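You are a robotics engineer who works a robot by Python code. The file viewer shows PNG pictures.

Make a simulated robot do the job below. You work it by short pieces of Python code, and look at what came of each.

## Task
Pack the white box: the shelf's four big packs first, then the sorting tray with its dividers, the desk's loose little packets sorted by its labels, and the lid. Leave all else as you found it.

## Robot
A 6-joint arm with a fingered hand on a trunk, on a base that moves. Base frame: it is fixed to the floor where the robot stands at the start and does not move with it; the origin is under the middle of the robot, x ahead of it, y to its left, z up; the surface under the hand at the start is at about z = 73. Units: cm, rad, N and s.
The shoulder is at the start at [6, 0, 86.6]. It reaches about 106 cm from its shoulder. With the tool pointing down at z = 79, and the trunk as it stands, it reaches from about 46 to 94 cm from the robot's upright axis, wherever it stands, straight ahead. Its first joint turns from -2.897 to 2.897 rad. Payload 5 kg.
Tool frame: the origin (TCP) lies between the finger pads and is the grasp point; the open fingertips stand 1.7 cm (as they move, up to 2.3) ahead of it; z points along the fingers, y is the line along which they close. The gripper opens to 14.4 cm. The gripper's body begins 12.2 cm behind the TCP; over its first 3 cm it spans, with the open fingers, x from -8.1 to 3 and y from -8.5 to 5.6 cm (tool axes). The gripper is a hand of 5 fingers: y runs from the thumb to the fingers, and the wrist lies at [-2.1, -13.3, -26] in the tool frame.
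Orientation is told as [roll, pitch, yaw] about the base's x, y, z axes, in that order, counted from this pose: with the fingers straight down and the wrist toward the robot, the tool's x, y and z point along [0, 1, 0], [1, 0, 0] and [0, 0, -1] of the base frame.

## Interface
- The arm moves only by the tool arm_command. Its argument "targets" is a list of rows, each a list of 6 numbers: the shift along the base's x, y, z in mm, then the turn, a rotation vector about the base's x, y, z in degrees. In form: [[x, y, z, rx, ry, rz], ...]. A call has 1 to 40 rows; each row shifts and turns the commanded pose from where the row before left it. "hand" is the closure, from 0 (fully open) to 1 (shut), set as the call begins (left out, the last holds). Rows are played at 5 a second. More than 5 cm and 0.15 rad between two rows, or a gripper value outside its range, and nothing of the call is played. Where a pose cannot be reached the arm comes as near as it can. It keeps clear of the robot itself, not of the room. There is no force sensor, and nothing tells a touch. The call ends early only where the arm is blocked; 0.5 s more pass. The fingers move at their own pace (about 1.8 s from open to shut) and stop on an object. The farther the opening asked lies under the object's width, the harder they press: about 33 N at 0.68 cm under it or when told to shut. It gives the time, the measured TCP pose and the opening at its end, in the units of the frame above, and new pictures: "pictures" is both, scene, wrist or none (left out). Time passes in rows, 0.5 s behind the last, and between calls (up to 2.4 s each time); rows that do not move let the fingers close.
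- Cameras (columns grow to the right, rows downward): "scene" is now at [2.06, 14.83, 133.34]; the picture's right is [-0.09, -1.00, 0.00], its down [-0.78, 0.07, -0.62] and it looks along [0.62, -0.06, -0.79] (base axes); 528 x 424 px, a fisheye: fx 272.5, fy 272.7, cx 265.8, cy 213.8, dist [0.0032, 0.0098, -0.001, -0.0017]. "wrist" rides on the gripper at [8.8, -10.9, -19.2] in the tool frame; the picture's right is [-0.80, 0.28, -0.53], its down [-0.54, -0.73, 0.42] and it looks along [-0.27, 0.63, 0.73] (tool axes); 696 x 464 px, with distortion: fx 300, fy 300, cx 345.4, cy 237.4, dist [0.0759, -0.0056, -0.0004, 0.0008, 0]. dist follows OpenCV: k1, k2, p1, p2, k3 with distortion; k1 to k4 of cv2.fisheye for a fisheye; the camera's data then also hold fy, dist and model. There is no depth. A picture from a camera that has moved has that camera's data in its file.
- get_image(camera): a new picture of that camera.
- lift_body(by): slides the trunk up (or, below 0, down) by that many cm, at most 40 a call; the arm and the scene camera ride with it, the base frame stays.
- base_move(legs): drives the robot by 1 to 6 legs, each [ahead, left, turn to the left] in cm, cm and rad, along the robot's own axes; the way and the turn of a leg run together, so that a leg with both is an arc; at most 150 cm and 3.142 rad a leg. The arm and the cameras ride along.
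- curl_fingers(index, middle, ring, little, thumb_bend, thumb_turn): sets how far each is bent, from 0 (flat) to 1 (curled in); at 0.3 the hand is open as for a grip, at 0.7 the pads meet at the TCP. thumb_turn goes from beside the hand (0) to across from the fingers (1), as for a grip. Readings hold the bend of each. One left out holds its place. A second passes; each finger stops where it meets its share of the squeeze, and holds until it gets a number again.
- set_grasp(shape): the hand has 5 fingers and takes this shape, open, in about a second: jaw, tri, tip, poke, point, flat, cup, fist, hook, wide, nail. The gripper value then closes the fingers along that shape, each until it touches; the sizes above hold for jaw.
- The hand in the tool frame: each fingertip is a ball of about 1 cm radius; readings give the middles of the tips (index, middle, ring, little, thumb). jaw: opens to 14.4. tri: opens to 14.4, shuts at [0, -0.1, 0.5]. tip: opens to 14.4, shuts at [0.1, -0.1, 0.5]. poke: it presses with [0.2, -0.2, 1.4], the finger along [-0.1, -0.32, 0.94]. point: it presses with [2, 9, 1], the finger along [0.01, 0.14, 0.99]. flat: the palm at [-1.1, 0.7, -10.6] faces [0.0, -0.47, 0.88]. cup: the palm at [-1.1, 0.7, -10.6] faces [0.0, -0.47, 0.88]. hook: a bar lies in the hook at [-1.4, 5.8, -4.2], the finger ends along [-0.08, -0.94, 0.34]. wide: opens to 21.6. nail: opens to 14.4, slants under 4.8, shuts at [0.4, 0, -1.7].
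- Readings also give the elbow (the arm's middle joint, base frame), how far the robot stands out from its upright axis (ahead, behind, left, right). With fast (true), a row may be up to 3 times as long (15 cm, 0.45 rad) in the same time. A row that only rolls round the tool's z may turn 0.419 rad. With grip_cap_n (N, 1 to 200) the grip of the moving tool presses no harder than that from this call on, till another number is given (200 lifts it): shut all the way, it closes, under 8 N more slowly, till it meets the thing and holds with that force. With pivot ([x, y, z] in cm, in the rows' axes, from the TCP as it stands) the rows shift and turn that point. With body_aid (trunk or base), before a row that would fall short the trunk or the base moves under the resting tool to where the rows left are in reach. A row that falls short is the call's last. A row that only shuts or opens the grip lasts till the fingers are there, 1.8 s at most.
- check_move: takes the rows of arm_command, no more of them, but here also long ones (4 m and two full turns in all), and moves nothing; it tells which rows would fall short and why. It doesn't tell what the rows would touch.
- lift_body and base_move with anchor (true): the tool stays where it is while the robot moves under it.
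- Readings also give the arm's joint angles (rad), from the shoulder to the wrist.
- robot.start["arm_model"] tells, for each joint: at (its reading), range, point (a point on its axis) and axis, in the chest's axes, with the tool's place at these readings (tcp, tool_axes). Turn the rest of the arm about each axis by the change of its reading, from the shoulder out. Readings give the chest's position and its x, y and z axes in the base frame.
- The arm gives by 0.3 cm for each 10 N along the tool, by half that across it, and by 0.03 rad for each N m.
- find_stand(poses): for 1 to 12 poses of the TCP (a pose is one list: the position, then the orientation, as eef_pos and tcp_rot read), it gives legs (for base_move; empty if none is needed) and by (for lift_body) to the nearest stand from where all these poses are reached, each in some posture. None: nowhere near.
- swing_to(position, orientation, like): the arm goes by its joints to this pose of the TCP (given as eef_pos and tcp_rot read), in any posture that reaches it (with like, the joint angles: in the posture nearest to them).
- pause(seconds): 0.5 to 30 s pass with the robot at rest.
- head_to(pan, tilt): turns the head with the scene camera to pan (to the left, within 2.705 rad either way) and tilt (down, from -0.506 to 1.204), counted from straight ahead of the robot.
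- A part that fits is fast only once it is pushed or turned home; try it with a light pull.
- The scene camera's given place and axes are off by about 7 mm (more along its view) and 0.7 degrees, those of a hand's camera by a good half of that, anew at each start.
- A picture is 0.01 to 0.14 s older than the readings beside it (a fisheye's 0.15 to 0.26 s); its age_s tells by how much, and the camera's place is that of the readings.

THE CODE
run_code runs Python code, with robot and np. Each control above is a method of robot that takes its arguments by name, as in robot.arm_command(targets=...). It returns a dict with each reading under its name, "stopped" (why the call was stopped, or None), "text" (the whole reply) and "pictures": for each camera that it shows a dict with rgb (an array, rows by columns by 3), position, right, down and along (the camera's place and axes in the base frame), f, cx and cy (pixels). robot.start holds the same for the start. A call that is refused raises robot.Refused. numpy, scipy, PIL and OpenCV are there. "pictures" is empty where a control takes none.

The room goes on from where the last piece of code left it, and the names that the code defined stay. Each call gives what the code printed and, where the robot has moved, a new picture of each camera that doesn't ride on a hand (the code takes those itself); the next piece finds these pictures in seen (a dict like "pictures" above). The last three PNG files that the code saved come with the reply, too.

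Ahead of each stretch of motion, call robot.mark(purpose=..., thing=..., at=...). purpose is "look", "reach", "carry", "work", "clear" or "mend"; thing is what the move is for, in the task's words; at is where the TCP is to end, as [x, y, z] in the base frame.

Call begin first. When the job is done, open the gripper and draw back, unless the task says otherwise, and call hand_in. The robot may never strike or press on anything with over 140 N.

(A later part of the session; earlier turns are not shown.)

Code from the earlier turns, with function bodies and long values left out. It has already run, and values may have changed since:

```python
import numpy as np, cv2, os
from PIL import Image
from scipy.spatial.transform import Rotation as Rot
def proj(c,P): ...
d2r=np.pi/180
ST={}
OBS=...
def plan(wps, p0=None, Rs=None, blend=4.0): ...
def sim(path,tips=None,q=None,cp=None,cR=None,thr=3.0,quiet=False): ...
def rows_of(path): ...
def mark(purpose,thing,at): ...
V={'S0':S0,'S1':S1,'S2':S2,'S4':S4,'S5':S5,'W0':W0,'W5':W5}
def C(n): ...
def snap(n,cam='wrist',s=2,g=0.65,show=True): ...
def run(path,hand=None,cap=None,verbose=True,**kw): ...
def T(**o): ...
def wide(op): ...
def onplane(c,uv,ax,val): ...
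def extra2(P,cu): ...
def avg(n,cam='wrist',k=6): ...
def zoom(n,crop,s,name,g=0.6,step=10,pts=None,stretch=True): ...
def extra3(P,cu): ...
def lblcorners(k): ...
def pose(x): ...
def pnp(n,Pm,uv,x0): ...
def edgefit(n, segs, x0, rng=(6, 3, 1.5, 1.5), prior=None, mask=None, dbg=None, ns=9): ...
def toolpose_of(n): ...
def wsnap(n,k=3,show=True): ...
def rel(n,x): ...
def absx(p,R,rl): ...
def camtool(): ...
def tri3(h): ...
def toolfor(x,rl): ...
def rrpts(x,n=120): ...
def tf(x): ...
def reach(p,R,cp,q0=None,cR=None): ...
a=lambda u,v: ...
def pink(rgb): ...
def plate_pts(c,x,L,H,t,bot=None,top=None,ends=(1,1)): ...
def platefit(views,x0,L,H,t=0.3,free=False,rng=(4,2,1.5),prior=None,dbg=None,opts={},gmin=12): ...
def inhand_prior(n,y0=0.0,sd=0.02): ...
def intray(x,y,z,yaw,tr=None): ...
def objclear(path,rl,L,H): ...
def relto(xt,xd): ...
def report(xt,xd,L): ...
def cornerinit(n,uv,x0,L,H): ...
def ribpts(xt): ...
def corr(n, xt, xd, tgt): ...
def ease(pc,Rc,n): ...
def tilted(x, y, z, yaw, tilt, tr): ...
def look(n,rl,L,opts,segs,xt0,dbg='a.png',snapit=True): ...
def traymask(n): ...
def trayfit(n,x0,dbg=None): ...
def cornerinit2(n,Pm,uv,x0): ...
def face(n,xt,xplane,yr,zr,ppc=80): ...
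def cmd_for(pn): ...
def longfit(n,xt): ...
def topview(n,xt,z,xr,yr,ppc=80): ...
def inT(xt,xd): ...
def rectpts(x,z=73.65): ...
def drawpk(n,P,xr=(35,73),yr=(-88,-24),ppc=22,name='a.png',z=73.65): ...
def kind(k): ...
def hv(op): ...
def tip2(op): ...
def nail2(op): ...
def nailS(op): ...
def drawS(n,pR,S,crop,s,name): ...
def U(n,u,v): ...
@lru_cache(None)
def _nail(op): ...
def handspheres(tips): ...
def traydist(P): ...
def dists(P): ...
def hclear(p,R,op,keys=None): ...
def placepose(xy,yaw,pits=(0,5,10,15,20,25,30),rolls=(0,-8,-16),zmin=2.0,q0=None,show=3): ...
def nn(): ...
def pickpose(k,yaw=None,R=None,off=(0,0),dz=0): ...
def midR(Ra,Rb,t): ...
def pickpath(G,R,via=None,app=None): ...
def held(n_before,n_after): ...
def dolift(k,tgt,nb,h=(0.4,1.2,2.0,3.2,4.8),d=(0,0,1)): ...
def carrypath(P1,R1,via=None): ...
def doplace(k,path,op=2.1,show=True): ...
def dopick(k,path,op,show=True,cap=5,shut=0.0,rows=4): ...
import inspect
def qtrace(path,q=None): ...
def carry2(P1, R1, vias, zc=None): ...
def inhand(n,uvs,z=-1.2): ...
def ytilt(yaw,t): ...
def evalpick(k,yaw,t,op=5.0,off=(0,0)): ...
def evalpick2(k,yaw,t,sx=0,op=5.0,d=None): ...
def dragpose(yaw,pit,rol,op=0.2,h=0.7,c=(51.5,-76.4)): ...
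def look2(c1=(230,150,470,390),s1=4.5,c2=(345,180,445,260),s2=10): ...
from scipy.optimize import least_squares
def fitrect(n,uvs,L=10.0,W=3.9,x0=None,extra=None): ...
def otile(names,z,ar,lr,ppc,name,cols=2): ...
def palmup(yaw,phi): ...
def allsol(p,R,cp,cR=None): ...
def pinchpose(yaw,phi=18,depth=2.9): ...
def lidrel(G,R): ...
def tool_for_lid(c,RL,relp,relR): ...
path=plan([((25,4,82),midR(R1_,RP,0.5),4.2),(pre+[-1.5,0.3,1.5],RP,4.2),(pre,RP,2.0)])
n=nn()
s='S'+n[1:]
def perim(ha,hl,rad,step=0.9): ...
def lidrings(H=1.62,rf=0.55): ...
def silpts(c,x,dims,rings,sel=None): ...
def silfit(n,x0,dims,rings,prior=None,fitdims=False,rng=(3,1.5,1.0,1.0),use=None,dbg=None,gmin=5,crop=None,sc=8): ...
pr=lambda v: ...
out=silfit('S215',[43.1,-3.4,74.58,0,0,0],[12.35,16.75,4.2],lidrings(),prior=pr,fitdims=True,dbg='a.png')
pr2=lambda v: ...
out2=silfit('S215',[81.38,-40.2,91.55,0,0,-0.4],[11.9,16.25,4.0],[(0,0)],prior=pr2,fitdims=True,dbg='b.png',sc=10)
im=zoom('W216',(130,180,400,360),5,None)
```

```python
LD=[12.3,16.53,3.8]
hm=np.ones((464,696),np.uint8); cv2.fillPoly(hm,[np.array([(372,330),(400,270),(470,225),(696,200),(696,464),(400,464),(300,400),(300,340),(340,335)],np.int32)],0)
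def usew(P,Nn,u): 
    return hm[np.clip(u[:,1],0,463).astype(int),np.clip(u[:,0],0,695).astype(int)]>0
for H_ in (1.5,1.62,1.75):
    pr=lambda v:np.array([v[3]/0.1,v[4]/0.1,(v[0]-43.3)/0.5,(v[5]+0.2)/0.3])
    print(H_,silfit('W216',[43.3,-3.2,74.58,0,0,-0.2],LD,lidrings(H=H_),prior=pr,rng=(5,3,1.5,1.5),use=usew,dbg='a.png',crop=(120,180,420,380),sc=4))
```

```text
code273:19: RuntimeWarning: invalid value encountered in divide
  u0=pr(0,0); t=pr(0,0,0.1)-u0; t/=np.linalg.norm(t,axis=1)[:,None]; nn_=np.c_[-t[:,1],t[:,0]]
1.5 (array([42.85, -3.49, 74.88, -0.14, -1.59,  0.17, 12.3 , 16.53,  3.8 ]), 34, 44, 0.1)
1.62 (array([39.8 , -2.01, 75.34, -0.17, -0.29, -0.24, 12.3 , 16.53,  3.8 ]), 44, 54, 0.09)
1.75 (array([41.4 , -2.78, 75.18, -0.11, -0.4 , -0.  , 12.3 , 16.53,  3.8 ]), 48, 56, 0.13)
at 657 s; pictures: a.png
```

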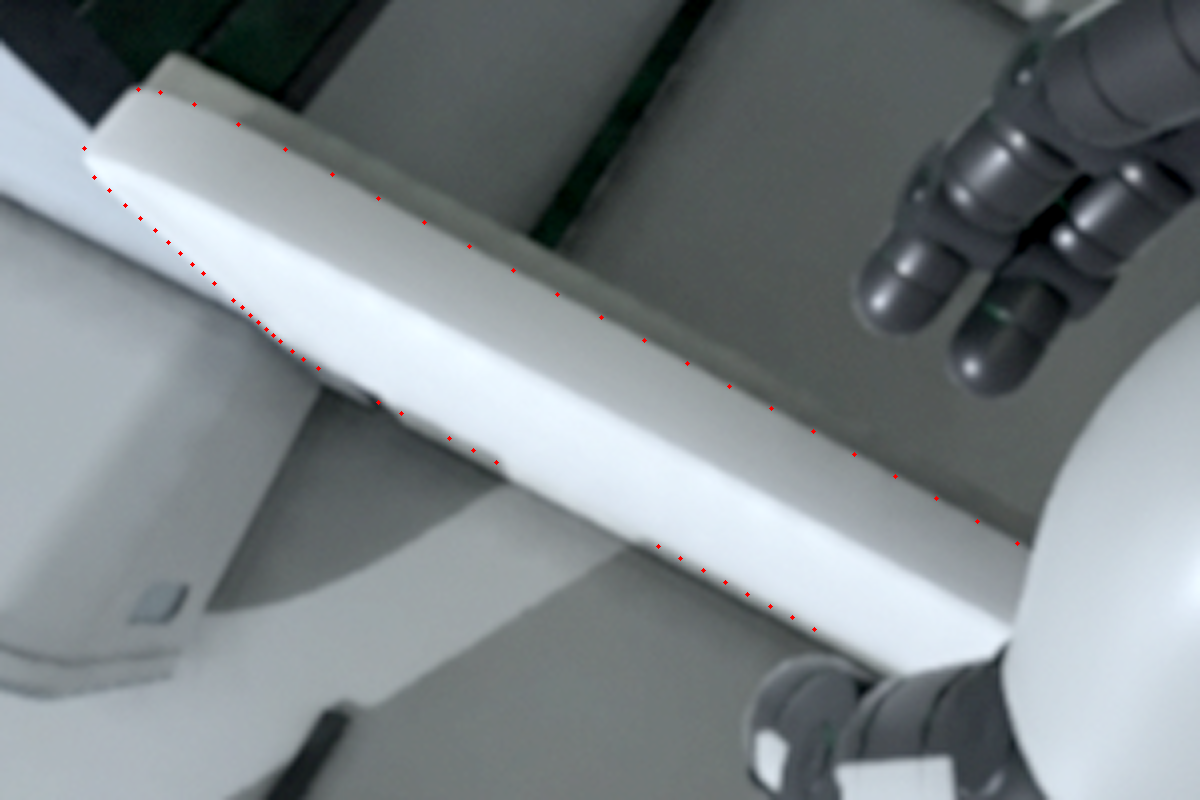

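```python
import warnings; warnings.filterwarnings('ignore')
for H_,rf in ((1.8,0.4),(1.9,0.4),(2.0,0.4),(1.9,0.6)):
    pr=lambda v:np.array([v[3]/0.1,v[4]/0.1,(v[0]-43.2)/1.0,(v[5]+0.2)/0.3])
    o1=silfit('W216',[42.5,-3.2,75.0,-0.1,-0.3,-0.2],LD,lidrings(H=H_,rf=rf),prior=pr,rng=(5,3,1.5,1.5),use=usew)
    pr=lambda v:np.array([(v[2]-72.95-H_)/0.01,v[3]/0.02,v[4]/0.02])
    o2=silfit('S215',[43.1,-3.4,72.95+H_,0,0,0],[12.35,16.75,4.2],lidrings(H=H_,rf=rf),prior=pr,fitdims=True)
    print(H_,rf,o1,o2)
```

```text
1.8 0.4 (array([42.1 , -3.06, 75.1 , -0.04, -0.42,  0.08, 12.3 , 16.53,  3.8 ]), 45, 57, 0.16) (array([43.27, -3.19, 74.75,  0.  ,  0.  , -0.21, 12.19, 16.45,  3.67]), 96, 98, 0.12)
1.9 0.4 (array([43.13, -3.51, 75.01,  0.  , -0.51,  0.5 , 12.3 , 16.53,  3.8 ]), 50, 59, 0.16) (array([43.22, -3.23, 74.85, -0.  ,  0.  , -0.21, 12.14, 16.41,  3.64]), 95, 97, 0.11)
2.0 0.4 (array([44.16, -3.97, 74.92,  0.09, -0.63,  0.97, 12.3 , 16.53,  3.8 ]), 49, 59, 0.09) (array([43.17, -3.26, 74.95, -0.  ,  0.  , -0.2 , 12.1 , 16.38,  3.6 ]), 95, 97, 0.11)
1.9 0.6 (array([42.93, -3.5 , 75.05, -0.  , -0.53,  0.58, 12.3 , 16.53,  3.8 ]), 47, 57, 0.11) (array([43.28, -3.18, 74.85,  0.  ,  0.  , -0.22, 12.19, 16.46,  3.66]), 97, 99, 0.11)
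at 657 s; pictures: none, as the robot has not moved
```

```python
LF,LCn=31.0,-3.3
def pinchpose(yaw,phi=18,depth=3.2,top=74.8):
    R=palmup(yaw,phi); lat=-np.tan(np.radians(yaw))*(12.3-depth)
    fm=np.array([LF+depth,LCn+lat,top-0.25-1.0])
    return fm-R@np.array([-0.05,1.05,0.55]),R
G,RP=pinchpose(-12); print(G)
path=plan([(G,RP,1.8)]); sim(path,tri3(hv(6.5)))
mark('reach','lid',G); run(path); n0=nn(); wsnap(n0,k=1,show=False)
run([(G,RP)]*7,hand=1.0,cap=20); n=nn(); wsnap(n,k=2,show=False); print(n0,n)
Image.fromarray(np.hstack([zoom(m,(130,180,430,400),3,None)[::-1,::-1] for m in (n0,n)])).save('a.png')
s='S'+n[1:]; avg(s,cam='scene',k=4); zoom(s,(130,160,320,310),6,'b.png')
```

```text
[33.36 -1.24 74.38]
rows 6 ikerr 0.00 qend [-1.41  0.73  1.79 -1.7   1.74 -1.14] margin [1.33 1.32 0.77 1.16 1.03 1.85] maxdq 0.03 min|q6| 1.74
   close: [((0.8, 5), ('cart', 'tip1')), ((1.2, 5), ('lid', 'f2')), ((1.3, 5), ('cart', 'tip0')), ((1.5, 5), ('lid', 'tip0')), ((1.5, 5), ('lid', 'tip1')), ((1.6, 5), ('lid', 'f3')), ((1.8, 5), ('cart', 'f1')), ((2.3, 5), ('cart', 'f0')), ((2.5, 4), ('lid', 'f0')), ((2.5, 4), ('lid', 'f1'))]
t 658.6 stopped None | cmd [33.36 -1.24 74.38] meas-cmd [ 0.02 -0.01 -0.12] fk-cmd [-0.03 -0.05  0.03] rot err deg [ 0.03  0.01 -0.02]
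  open 6.54 tri bend [0.52, 0.52, 0.95, 0.96, 0.52, 1.0] tips [[1.12, 4.31, 0.56], [-1.27, 4.2, 0.49], [-3.62, -1.0, -7.81], [-5.2, -1.28, -8.64], [-0.01, -4.36, 0.43]]
  q [-1.412, 0.724, 0.0, 1.794, -1.703, 1.742, -1.136] chest [  2.53 -47.82  86.25] head 0.498
t 663.0 stopped None | cmd [33.36 -1.24 74.38] meas-cmd [ 0.06 -0.09 -0.18] fk-cmd [-0.04  0.06 -0.04] rot err deg [ 0.17  0.16 -0.06]
  open 0.0 tri bend [0.7, 0.71, 1.0, 1.0, 0.69, 1.0] tips [[1.29, 0.8, 0.54], [-1.2, 0.81, 0.44], [-3.68, -0.74, -9.3], [-5.16, -0.78, -10.06], [0.0, -1.19, 0.37]]
  q [-1.412, 0.724, 0.0, 1.792, -1.7, 1.737, -1.134] chest [  2.53 -47.82  86.25] head 0.498
W216 W217
at 663 s; pictures: scene, a.png, b.png
```

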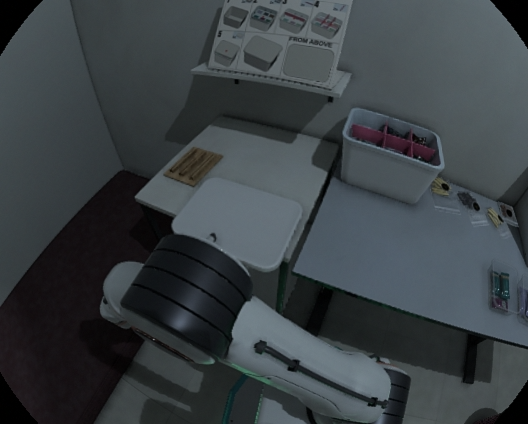

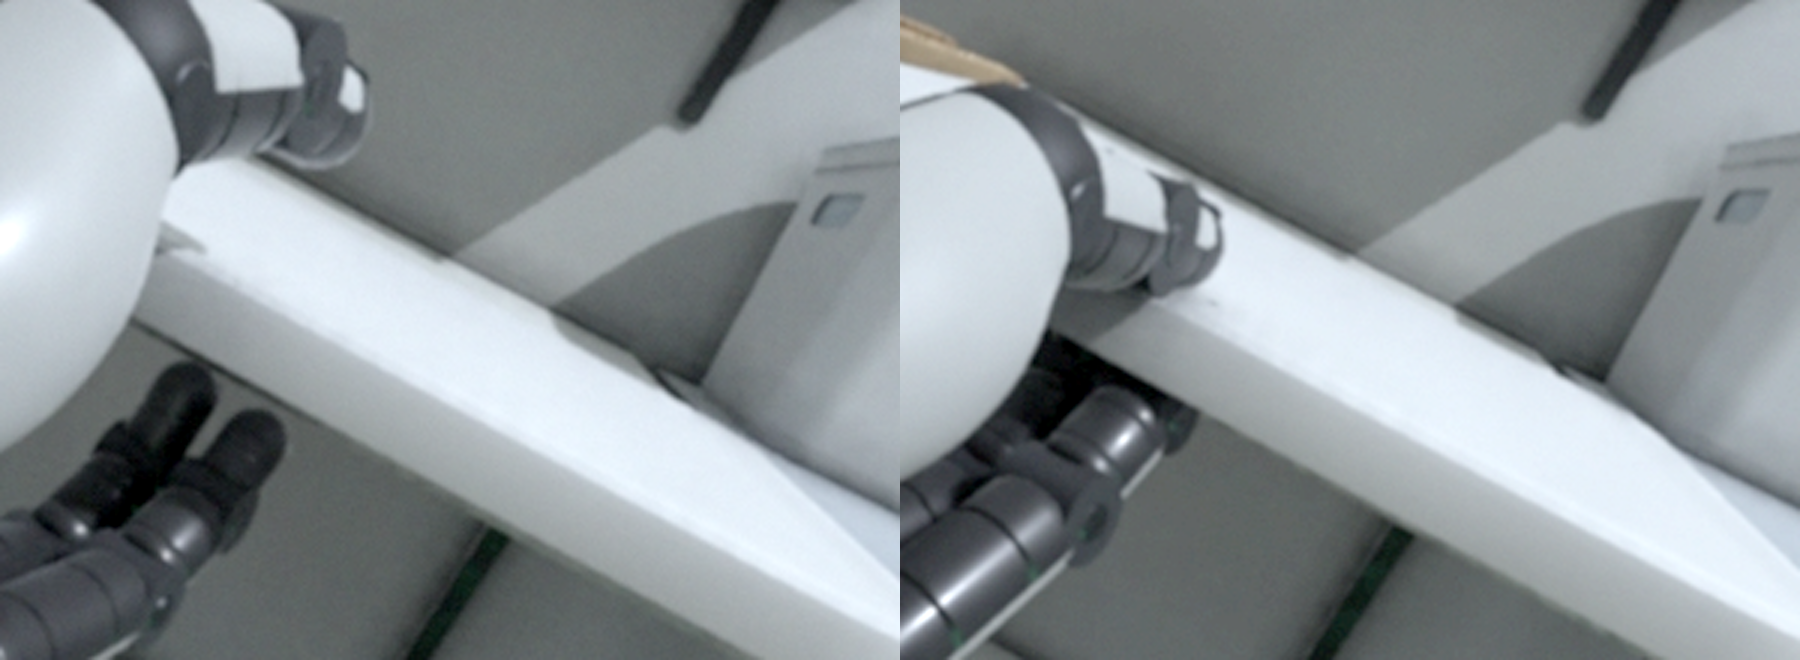

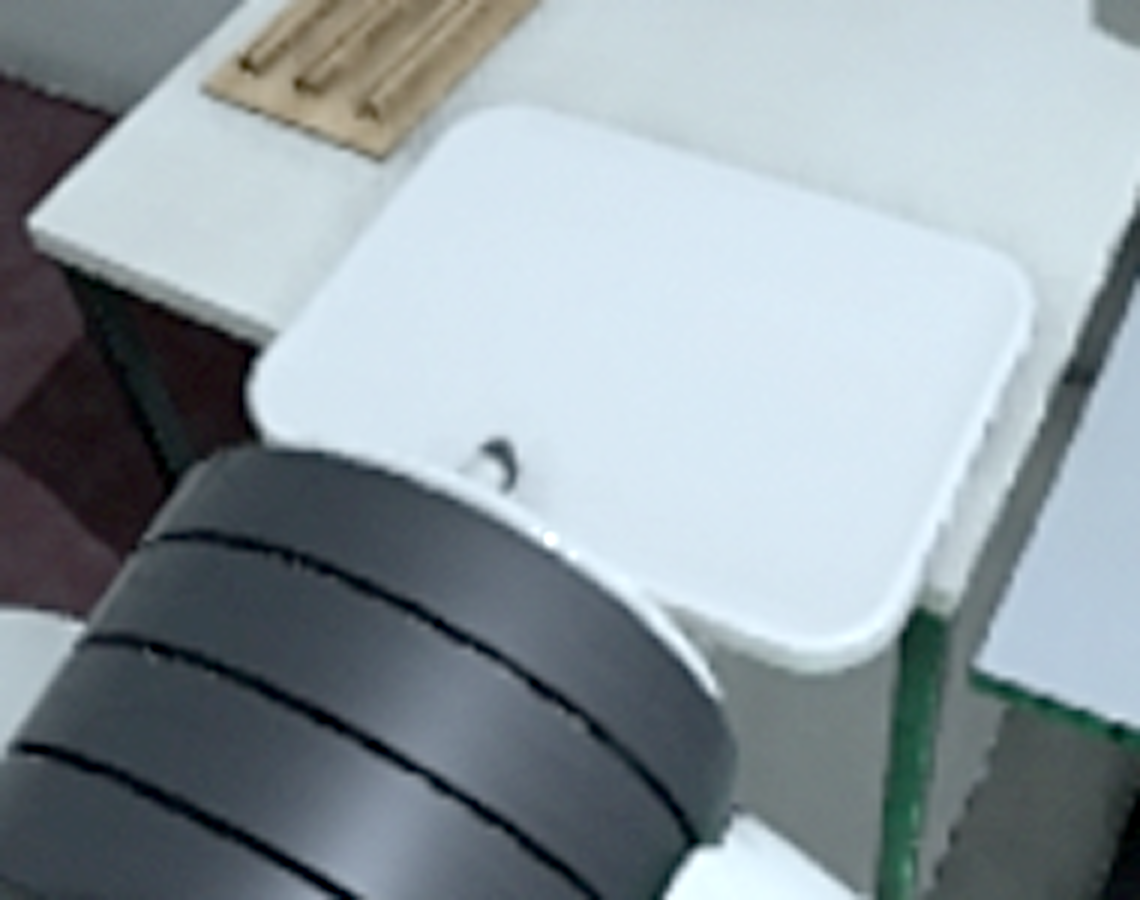

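```python
del OBS['lid']
mark('carry','lid',(67,-38,93))
run([(G+[0,0,z],RP) for z in (0.3,0.9,1.8,2.9,3.8,4.3)]); n=nn(); wsnap(n,k=2,show=False); print(n)
Image.fromarray(np.hstack([zoom(m,(100,160,430,400),2.7,None)[::-1,::-1] for m in ('W217',n)])).save('a.png')
s='S'+n[1:]; avg(s,cam='scene',k=4); zoom(s,(130,160,320,310),6,'b.png')
```

```text
t 664.8 stopped None | cmd [33.36 -1.24 78.68] meas-cmd [-0.01 -0.05 -0.02] fk-cmd [-0.04  0.01 -0.08] rot err deg [-0.14  0.05 -0.09]
  open 0.0 tri bend [0.7, 0.7, 1.0, 1.0, 0.69, 1.0] tips [[1.29, 0.8, 0.54], [-1.2, 0.81, 0.44], [-3.68, -0.74, -9.3], [-5.16, -0.78, -10.06], [0.0, -1.19, 0.37]]
  q [-1.412, 0.641, 0.0, 1.805, -1.714, 1.784, -1.227] chest [  2.53 -47.82  86.25] head 0.498
W218
at 665 s; pictures: scene, a.png, b.png
```

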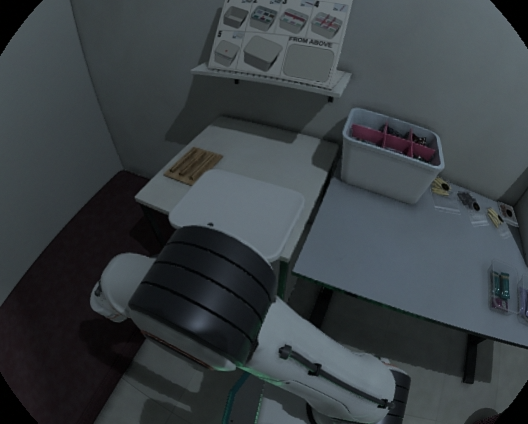

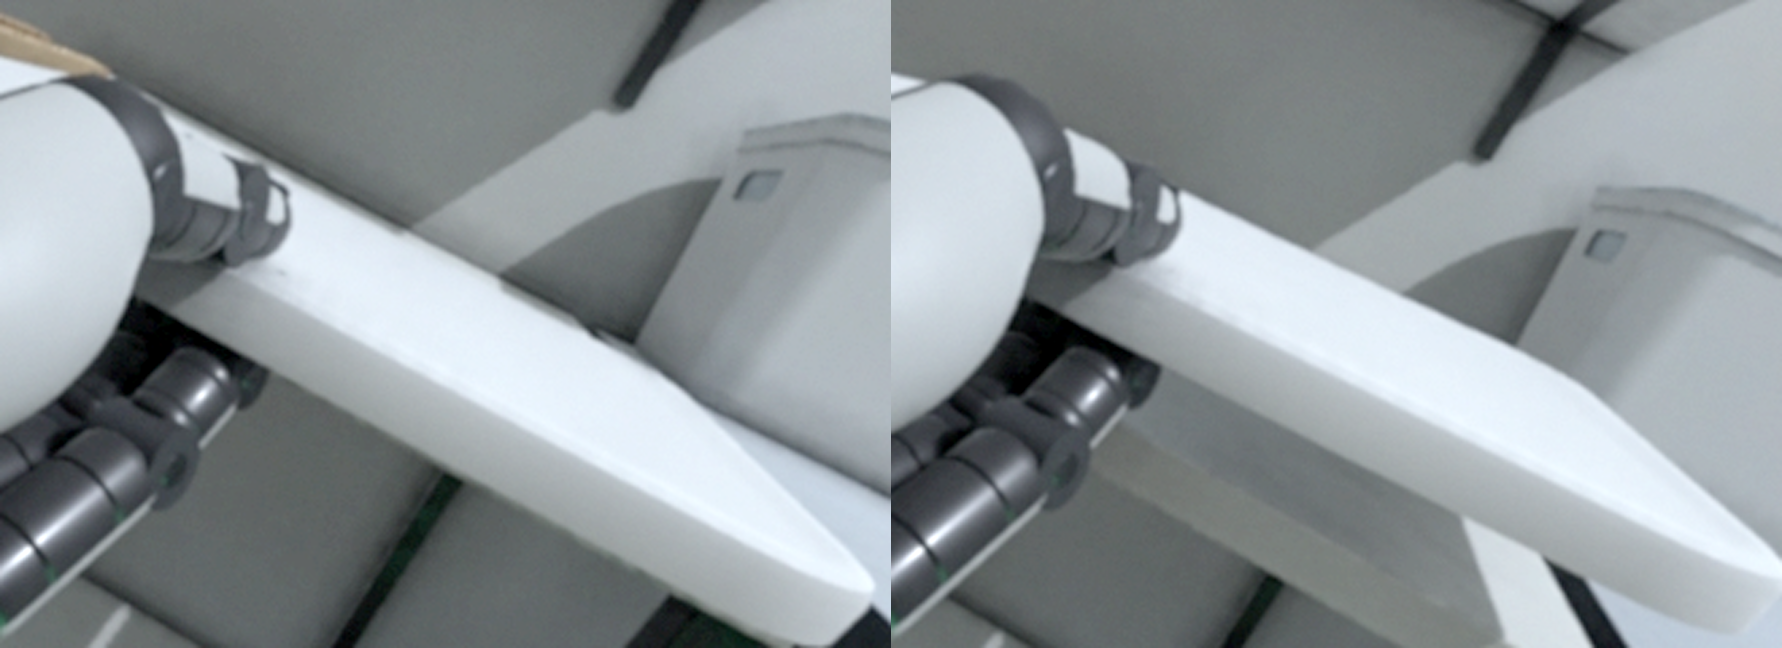

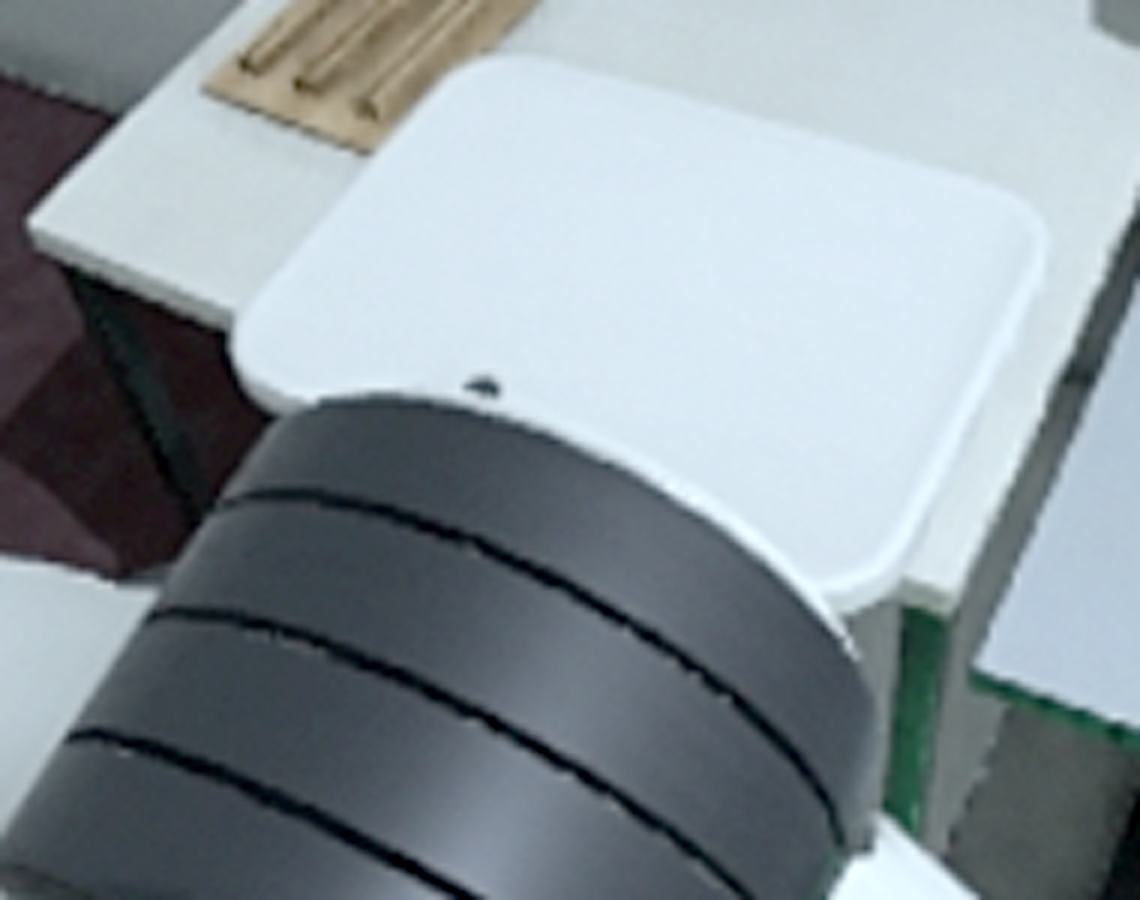

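```python
LR=lidrings(H=1.9,rf=0.45); LDW=[12.25,16.5,3.7]; LDS=[12.16,16.43,3.65]
def siledges(n,v,dims,rings,R_,use,gmin=5):
    c=C(n); im=cv2.GaussianBlur(c['rgb'].astype(np.float32),(0,0),0.5); h,w=im.shape[:2]
    u,nn_,t,j,P,Nn=silpts(c,v,dims,rings); nn_=np.nan_to_num(nn_); t=np.nan_to_num(t); u=np.nan_to_num(u).clip(-1e4,1e4)
    ss=np.arange(-R_-1,R_+1.01,0.25); Q=(u[:,None]+ss[None,:,None]*nn_[:,None]).astype(np.float32)
    I=sum(cv2.remap(im,(Q[...,0]+k_*t[:,None,0]).astype(np.float32),(Q[...,1]+k_*t[:,None,1]).astype(np.float32),cv2.INTER_LINEAR) for k_ in(-1,0,1))/3
    G_=np.linalg.norm(I[:,8:]-I[:,:-8],axis=2); sg=ss[4:-4]; jj=G_.argmax(1); g=G_.max(1)
    Wt=np.maximum(G_-0.7*g[:,None],0)*(np.abs(sg[None]-sg[jj][:,None])<1.6); off=(Wt*sg).sum(1)/np.maximum(Wt.sum(1),1e-9)
    ok=(g>gmin)&(jj>0)&(jj<G_.shape[1]-1)&(u[:,0]>3)&(u[:,0]<w-4)&(u[:,1]>3)&(u[:,1]<h-4)
    if use is not None: ok&=use(P,Nn,u)
    return c,u+off[:,None]*nn_,nn_,j,ok
def lidfit(views,x0,prior=None,rng=(8,5,3,1.5,1.5),dbg=None,rings=None):
    # views: list of (name,dims,use,sigma px, range factor)
    x=np.array(x0,float); rings=LR if rings is None else rings
    for R_ in rng:
        Ed=[siledges(n,x,d,rings,max(1.0,R_*rf_),us) for n,d,us,sg,rf_ in views]
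        def f(x):
            o=[((silpts(c,x,vw[1],rings,j)[0]-E)*nn_).sum(1)[ok]/vw[3] for (c,E,nn_,j,ok),vw in zip(Ed,views)]
            return np.concatenate(o+([prior(x)] if prior else []))
        s=least_squares(f,x,loss='cauchy',f_scale=1.5); x=s.x
    st=[]; ims=[]
    for (c,E,nn_,j,ok),vw in zip(Ed,views):
        u=silpts(c,x,vw[1],rings,j)[0]; r_=((u-E)*nn_).sum(1)[ok]; st.append((vw[0],int((np.abs(r_)<0.6).sum()),int(ok.sum()),round(float(np.median(np.abs(r_))),2)))
        if dbg:
            h,w=c['rgb'].shape[:2]; uu=u[ok]; crop=(max(0,int(uu[:,0].min())-15),max(0,int(uu[:,1].min())-15),min(w,int(uu[:,0].max())+15),min(h,int(uu[:,1].max())+15))
            zoom(vw[0],crop,1100/(crop[2]-crop[0]),dbg+vw[0][0]+'.png',pts=uu)
    return x.round(2),st
hm=np.ones((464,696),np.uint8); cv2.fillPoly(hm,[np.array([(362,296),(365,270),(345,262),(335,250),(350,200),(440,130),(696,190),(696,464),(400,464),(370,380),(318,345),(318,310),(345,298)],np.int32)],0)
def polyuse(poly):
    m=np.ones((424,528),np.uint8); cv2.fillPoly(m,[np.array(poly,np.int32)],0)
    return lambda P,Nn,u: m[np.clip(u[:,1],0,423).astype(int),np.clip(u[:,0],0,527).astype(int)]>0
us=polyuse([(172,228),(195,220),(235,230),(272,255),(280,300),(130,300)])
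xg,st=lidfit([('W217',LDW,usew,0.4,1),('S217',LDS,polyuse([(170,232),(195,230),(235,250),(250,275),(250,300),(130,300)]),0.3,0.4)],[43.2,-3.3,74.9,0,0,-0.2],rng=(4,3,1.5,1.5)); print(xg,st)
x1,st=lidfit([('W218',LDW,usew,0.4,1),('S218',LDS,us,0.3,0.4)],[43.2,-3.3,79.0,-2.3,1.5,-0.2],dbg='a'); print(x1,st)
```

```text
[42.92 -3.27 75.25 -0.22 -1.55  0.04] [('W217', 44, 53, 0.25), ('S217', 82, 82, 0.17)]
[42.88 -3.35 79.48 -2.52 -0.58 -1.3 ] [('W218', 61, 61, 0.14), ('S218', 78, 79, 0.2)]
at 665 s; pictures: aW.png, aS.png
```

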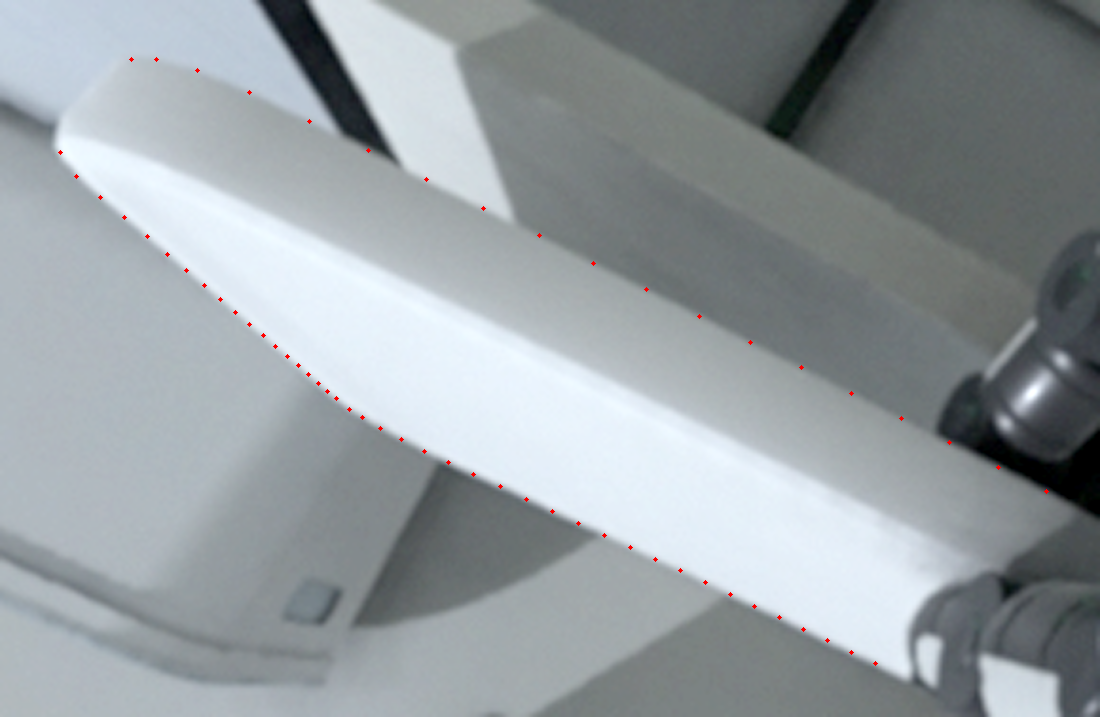

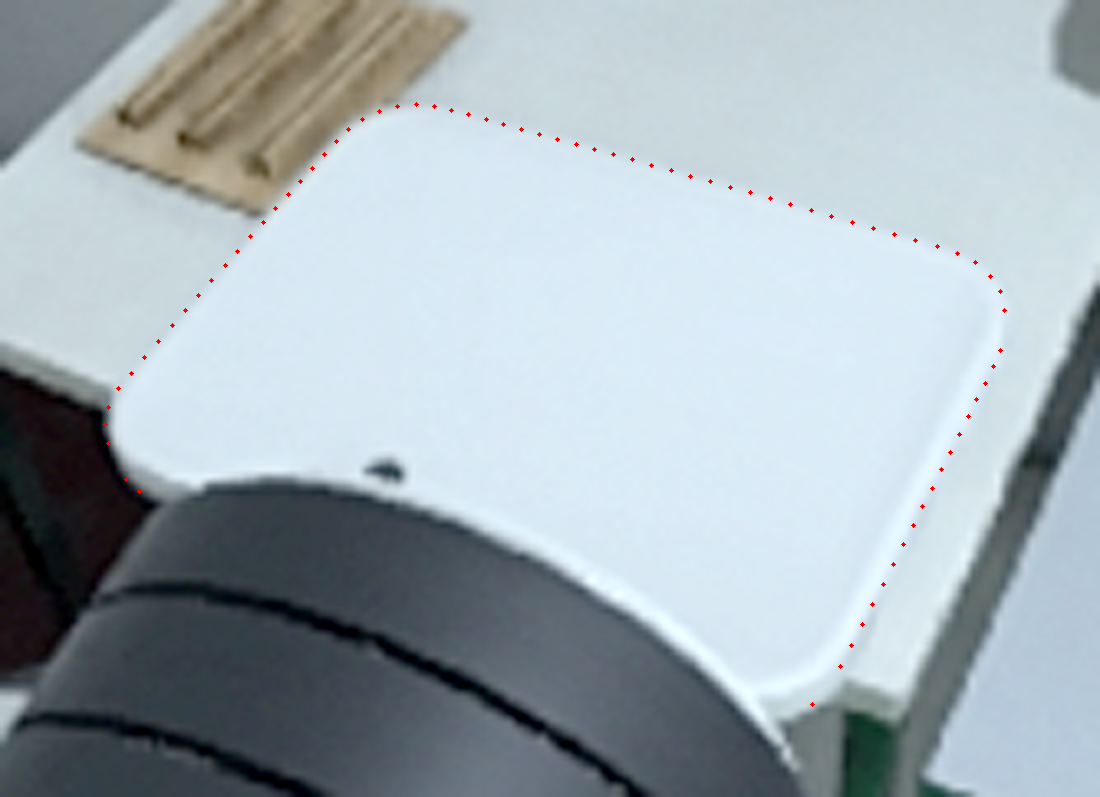

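```python
xl=np.array([43.15,-3.35,79.05,-2.3,1.0,-1.3]); pl_,Rl_=pose(xl); pt,Rt_=ST['pc'].copy(),ST['Rc']
rp=Rt_.T@(pl_-pt); rR=Rt_.T@Rl_
def lidR(tilt=0,yaw=-0.4,roll=0): return Rot.from_euler('z',yaw,degrees=True).as_matrix()@Rot.from_euler('y',-tilt,degrees=True).as_matrix()@Rot.from_euler('x',roll,degrees=True).as_matrix()
def lidclear(path):
    P,Nn=perim(*LDW); pts=np.r_[np.c_[P,np.zeros(len(P))],np.c_[P,np.full(len(P),-1.9)]]; worst={}
    for i,(p,R) in enumerate(path):
        o=dists(p+R@rp+pts@(R@rR).T)
        for k_,d in o.items():
            if d.min()<worst.get(k_,(6,))[0]: worst[k_]=(round(float(d.min()),1),i)
    print('   lid:',sorted((v,k_) for k_,v in worst.items()))
keys=[((45,-3.6,87),0),((55,-8,94),0),((64,-22,96.8),1),((70,-35,97),2),((75.3,-40.2,96.8),3)]
ws=[tool_for_lid(c,lidR(tl),rp,rR)+(3.2,) for c,tl in keys]
path=plan(ws); sim(path,tri3(0.97),thr=5); lidclear(path); qtrace(path)
print(robot.check_move(targets=rows_of(path))['text'][:300])
```

```text
rows 21 ikerr 0.00 qend [-0.29 -0.14  2.4  -2.21  0.84 -0.98] margin [1.45 1.28 0.14 0.65 1.06 1.6 ] maxdq 0.10 min|q6| 0.84
   close: [((2.7, 20), ('box', 'f1')), ((2.9, 20), ('tray', 'f1')), ((3.1, 20), ('box', 'f0')), ((3.1, 20), ('box', 'tip1')), ((3.2, 20), ('tray', 'f0')), ((3.4, 20), ('box', 'tip0')), ((3.4, 20), ('tray', 'tip1')), ((3.6, 20), ('tray', 'tip0')), ((3.8, 0), ('cart', 'f1')), ((4.2, 20), ('tray', 'f2'))]
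   lid: [((-0.3, 15), 'brk'), ((1.4, 9), 'box'), ((1.6, 8), 'tray'), ((2.8, 0), 'rack'), ((3.1, 17), 'ledge'), ((3.8, 11), 'div'), ((4.4, 0), 'cart'), ((5.6, 16), 'sheet1')]
0 [33.6 -1.3 79.6] [-1.41  0.62  1.81 -1.72  1.78 -1.23] 0.0
1 [34.1 -1.4 81.9] [-1.4   0.57  1.83 -1.74  1.79 -1.26] 0.0
2 [34.9 -1.6 84.9] [-1.39  0.5   1.84 -1.75  1.8  -1.3 ] 0.0
3 [36.5 -2.2 87.3] [-1.36  0.45  1.86 -1.77  1.79 -1.33] 0.0
4 [38.7 -3.2 89. ] [-1.31  0.4   1.89 -1.78  1.75 -1.35] 0.0
5 [41.1 -4.2 90.7] [-1.26  0.35  1.91 -1.79  1.72 -1.37] 0.0
6 [43.5 -5.4 92.4] [-1.21  0.3   1.92 -1.8   1.68 -1.39] 0.0
7 [45.6 -7.  93.5] [-1.16  0.25  1.96 -1.81  1.64 -1.4 ] 0.0
8 [47.4 -9.4 94.2] [-1.12  0.2   2.02 -1.82  1.59 -1.38] 0.0
9 [ 49.  -12.   94.7] [-1.07  0.14  2.08 -1.83  1.54 -1.37] 0.0
10 [ 50.7 -14.6  95.2] [-1.01  0.09  2.14 -1.85  1.48 -1.35] 0.0
11 [ 52.4 -17.2  95.6] [-0.95  0.03  2.19 -1.86  1.43 -1.34] 0.0
12 [ 54.  -19.8  96. ] [-0.88 -0.02  2.24 -1.88  1.36 -1.32] 0.0
13 [ 55.4 -22.6  96.2] [-0.82 -0.06  2.28 -1.9   1.3  -1.3 ] 0.0
14 [ 56.7 -25.4  96.2] [-0.74 -0.11  2.33 -1.93  1.23 -1.27] 0.0
15 [ 58.  -28.3  96.2] [-0.66 -0.15  2.37 -1.96  1.15 -1.23] 0.0
16 [ 59.3 -31.1  96.2] [-0.58 -0.18  2.41 -2.    1.07 -1.19] 0.0
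17 [ 61.  -33.6  96.1] [-0.48 -0.19  2.42 -2.05  0.99 -1.14] 0.0
18 [ 63.1 -35.9  96. ] [-0.39 -0.17  2.42 -2.12  0.91 -1.07] 0.0
19 [ 64.9 -37.6  95.9] [-0.31 -0.15  2.41 -2.19  0.86 -1.01] 0.0
20 [ 65.5 -38.2  95.8] [-0.29 -0.14  2.4  -2.21  0.84 -0.98] 0.0
every row is in reach
fingertips at the last pose, as now bent (base frame): [[74.6, -19.4, 95.1], [74.2, -16.9, 95.2], [64.4, -15.3, 93.1], [63.6, -13.8, 93.1], [73.6, -18.3, 97.0]]
at 665 s; pictures: scene
```

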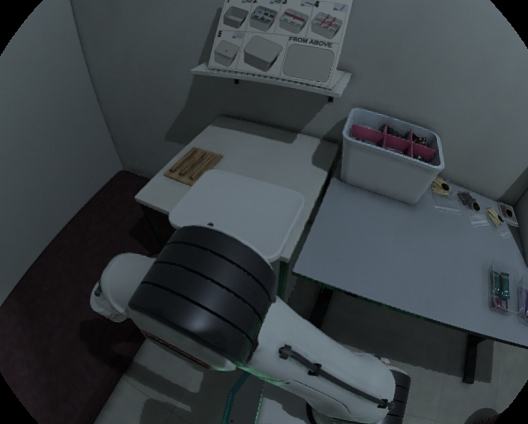

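```python
keys=[((44.5,-3.6,88),0),((52,-6,95.6),0),((62,-20,96.3),0),((65.5,-30,96.2),0),((70.5,-37.5,96.3),1.5),((75.3,-40.2,96.6),3)]
ws=[tool_for_lid(c,lidR(tl),rp,rR)+(3.2,) for c,tl in keys]
path=plan(ws); sim(path,tri3(0.97),thr=5); lidclear(path)
im=zoom('W215',(130,340,360,464),6,None); Image.fromarray(np.ascontiguousarray(im[::-1,::-1])).save('a.png')
```

```text
rows 22 ikerr 0.00 qend [-0.29 -0.14  2.4  -2.22  0.84 -0.98] margin [1.45 1.25 0.11 0.64 1.05 1.54] maxdq 0.10 min|q6| 0.84
   close: [((2.6, 21), ('box', 'f1')), ((2.8, 21), ('tray', 'f1')), ((3.0, 21), ('box', 'f0')), ((3.0, 21), ('box', 'tip1')), ((3.1, 21), ('tray', 'f0')), ((3.2, 21), ('box', 'tip0')), ((3.2, 21), ('tray', 'tip1')), ((3.5, 21), ('tray', 'tip0')), ((3.9, 0), ('cart', 'f1')), ((4.2, 21), ('tray', 'f2'))]
   lid: [((0.7, 16), 'brk'), ((2.2, 10), 'box'), ((2.7, 10), 'tray'), ((2.8, 0), 'rack'), ((3.5, 15), 'div'), ((3.8, 19), 'ledge'), ((4.4, 0), 'cart')]
at 665 s; pictures: a.png
```

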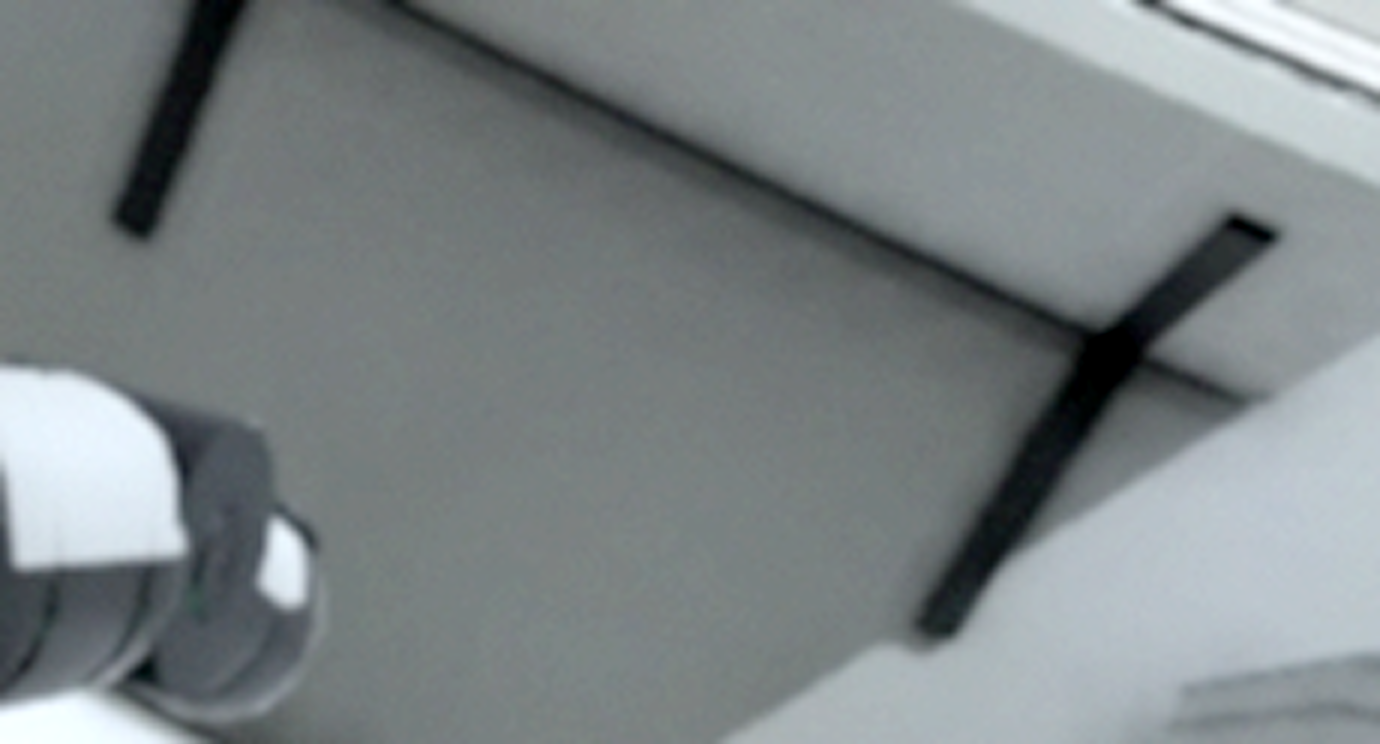

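```python
OBS['brk']=((77,94),(-16.5,-13.5),(99.8,100.5))
run(path); n=nn(); wsnap(n,k=3); s='S'+n[1:]; avg(s,cam='scene',k=4); zoom(s,(300,80,480,230),7,'b.png'); print(n)
```

```text
t 669.7 stopped None | cmd [ 65.52 -38.23  95.62] meas-cmd [-0.07 -0.1  -0.17] fk-cmd [-0.05 -0.09 -0.03] rot err deg [-0.23 -0.01 -0.15]
  open 0.0 tri bend [0.7, 0.7, 1.0, 1.0, 0.69, 1.0] tips [[1.28, 0.69, 0.61], [-1.21, 0.91, 0.43], [-3.63, -0.62, -9.3], [-5.17, -0.73, -10.09], [0.1, -1.24, 0.42]]
  q [-0.293, -0.14, 0.0, 2.407, -2.22, 0.852, -0.983] chest [  2.63 -47.97  86.23] head 0.498
W219
at 670 s; pictures: scene, W219.png, b.png
```

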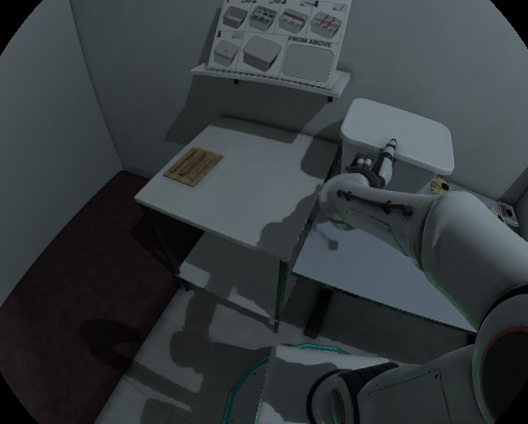

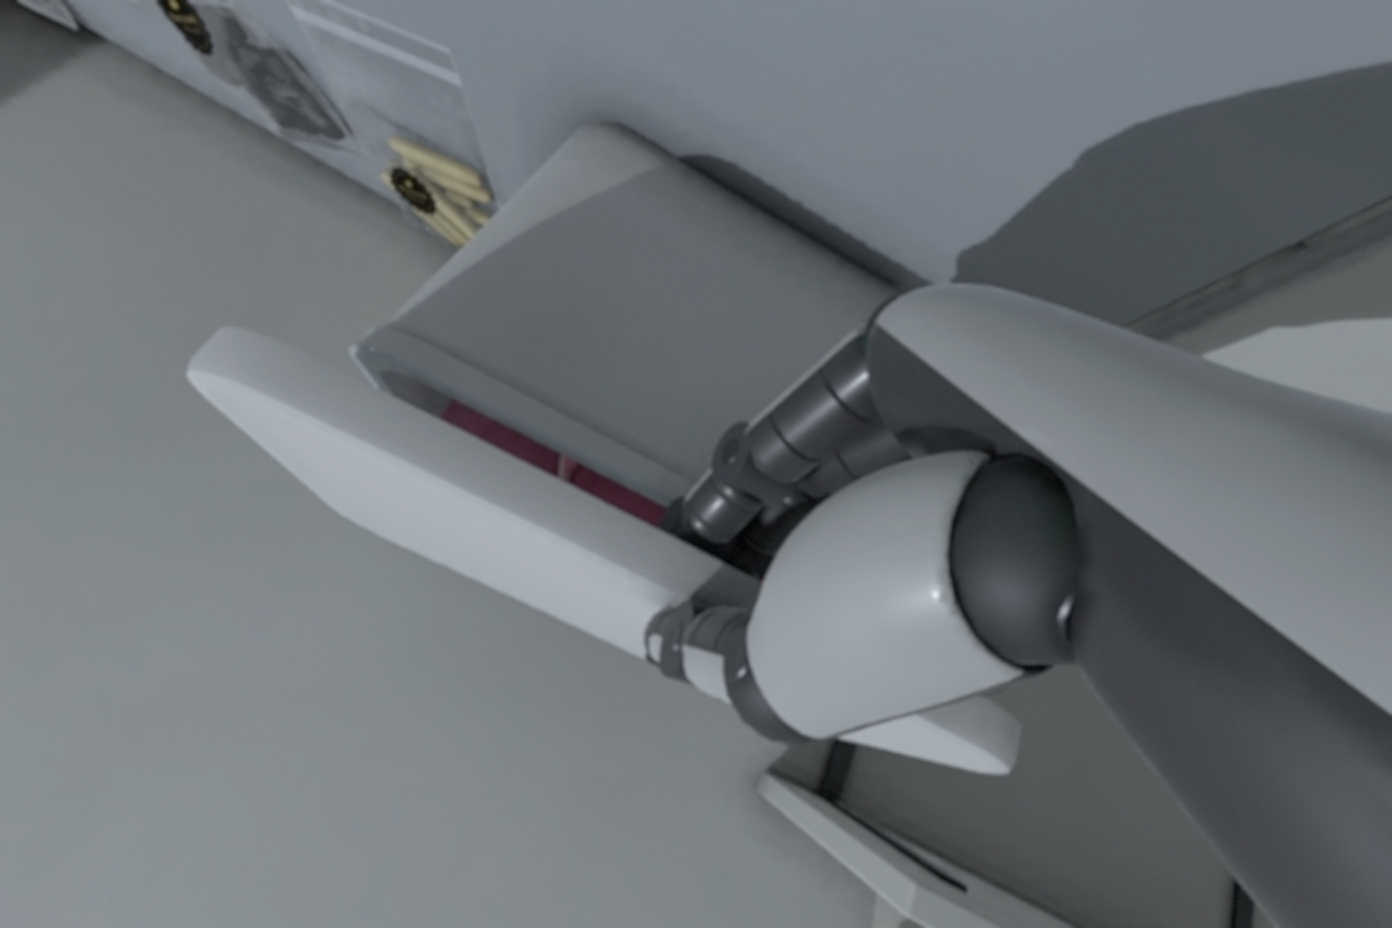

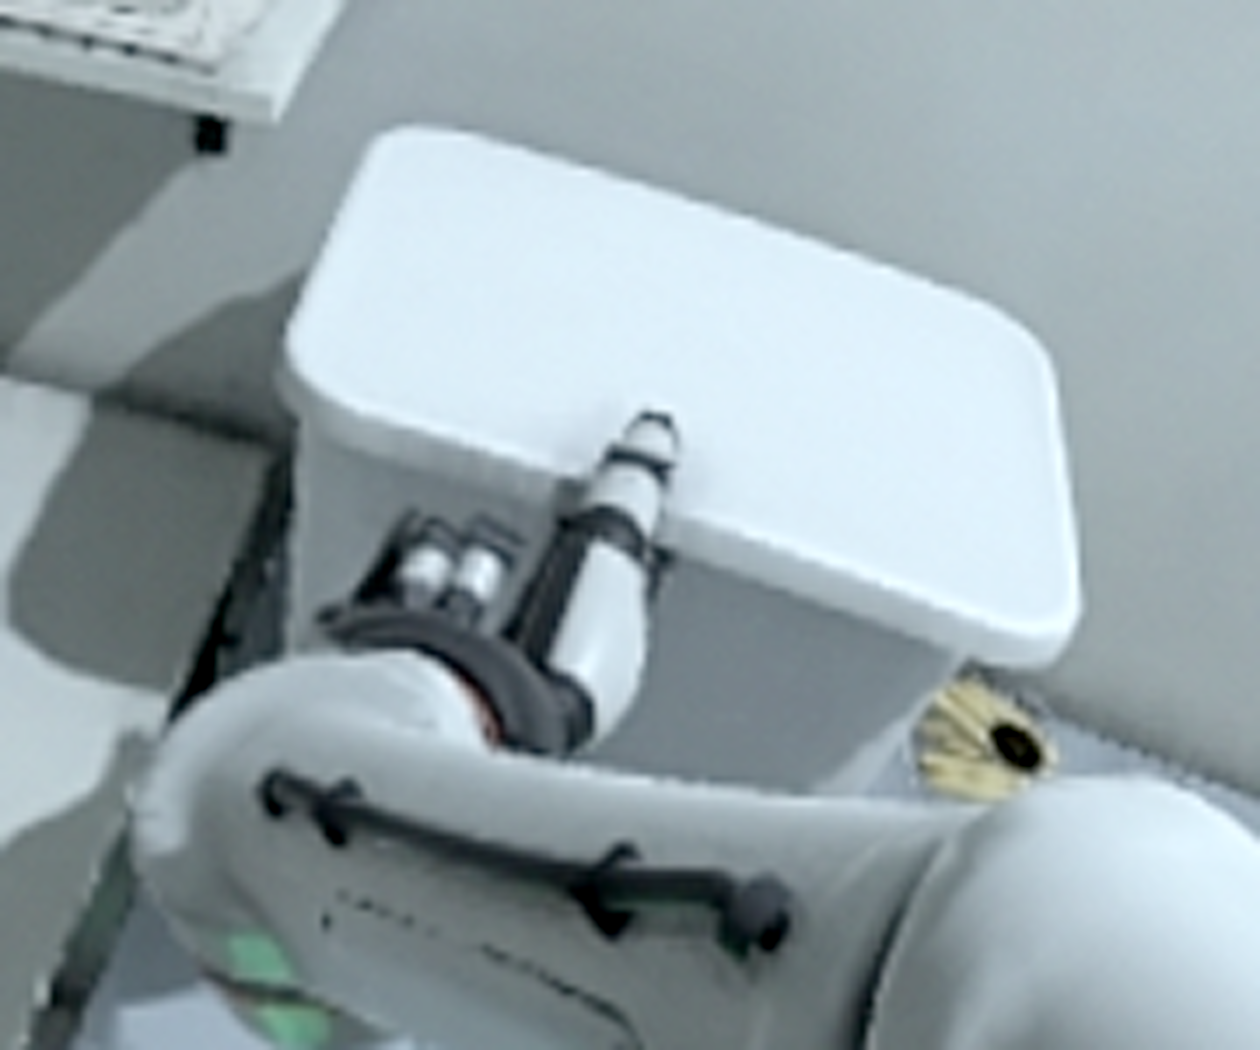

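```python
def shift_between(n1,n2,box):
    x0,y0,x1_,y1=box; g=lambda n:cv2.cvtColor(V[n]['rgb'],cv2.COLOR_RGB2GRAY)[y0:y1,x0:x1_].astype(np.float32)
    M=np.eye(2,3,dtype=np.float32); cc,M=cv2.findTransformECC(g(n1),g(n2),M,cv2.MOTION_TRANSLATION,(3,100,1e-6),None,3); return M[:,2].round(2),round(cc,3)
print(shift_between('S215','S219',(215,15,345,95)),shift_between('S215','S219',(160,135,230,195)))
print(C('S215')['position'],C('S219')['position']); P_=np.array([[81,-40,92.],[80,0,110]]); print(proj(C('S215'),P_),proj(C('S219'),P_))
# rim: outer edge without the front, and the flange's inner edge
pr2=lambda v:np.array([(v[2]-91.55)/0.01,v[3]/0.02,v[4]/0.02,(v[6]-11.95)/0.02])
print('outer',silfit('S215',[81.38,-40.2,91.55,0,0,-0.2],[11.95,16.3,3.6],[(0,0)],prior=pr2,fitdims=True,rng=(1.5,1,1),use=lambda P,Nn,u:Nn[:,0]>-0.3))
pr3=lambda v:np.array([(v[2]-91.55)/0.01,v[3]/0.02,v[4]/0.02])
print('outer all',silfit('S215',[81.38,-40.2,91.55,0,0,-0.2],[12.0,16.35,3.6],[(0,0)],prior=pr3,fitdims=True,rng=(0.9,0.9,0.9),dbg='b.png',sc=10))
us=polyuse([(378,140),(398,135),(398,175),(378,175)])
xp=np.r_[ST['p']+ST['R']@rp,Rot.from_matrix(ST['R']@rR).as_rotvec(degrees=True)]; print('pred',xp.round(2))
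x2,st=lidfit([('W219',LDW,usew,0.4,1),('S219',LDS,us,0.3,0.4)],xp,dbg='a'); print('both',x2,st)
x3,st=lidfit([('S219',LDS,us,0.3,0.4)],xp); print('scene',x3,st)
x4,st=lidfit([('S219',LDS,us,0.3,0.4)],xp,prior=lambda x:np.array([(x[0]-xp[0])/0.1,(x[2]-xp[2])/0.2])); print('scene+prior',x4,st)
```

```text
(array([-0.62, -0.06], dtype=float32), 0.997) (array([-0.46,  0.14], dtype=float32), 0.965)
[  1.04 -30.65 133.38] [  1.17 -30.84 133.41]
[[394.98 133.18]
 [278.11  52.97]] [[394.64 133.03]
 [277.5   52.98]]
outer (array([ 81.46, -40.25,  91.55,  -0.  ,   0.  ,   0.23,  11.95,  16.4 ,   4.1 ]), 74, 74, 0.06)
outer all (array([ 81.35, -40.25,  91.55,   0.  ,  -0.  ,   0.21,  12.05,  16.4 ,   4.08]), 110, 110, 0.05)
pred [ 75.22 -40.32  96.44  -0.24  -3.01  -0.54]
both [ 75.62 -40.98  96.95  -0.67  -5.21  -1.56] [('W219', 60, 61, 0.15), ('S219', 81, 83, 0.14)]
scene [ 74.65 -40.59  97.5   -0.48  -4.28  -1.6 ] [('S219', 102, 102, 0.1)]
scene+prior [ 74.68 -40.59  97.49  -0.49  -4.3   -1.61] [('S219', 102, 102, 0.11)]
at 670 s; pictures: b.png, aW.png, aS.png
```

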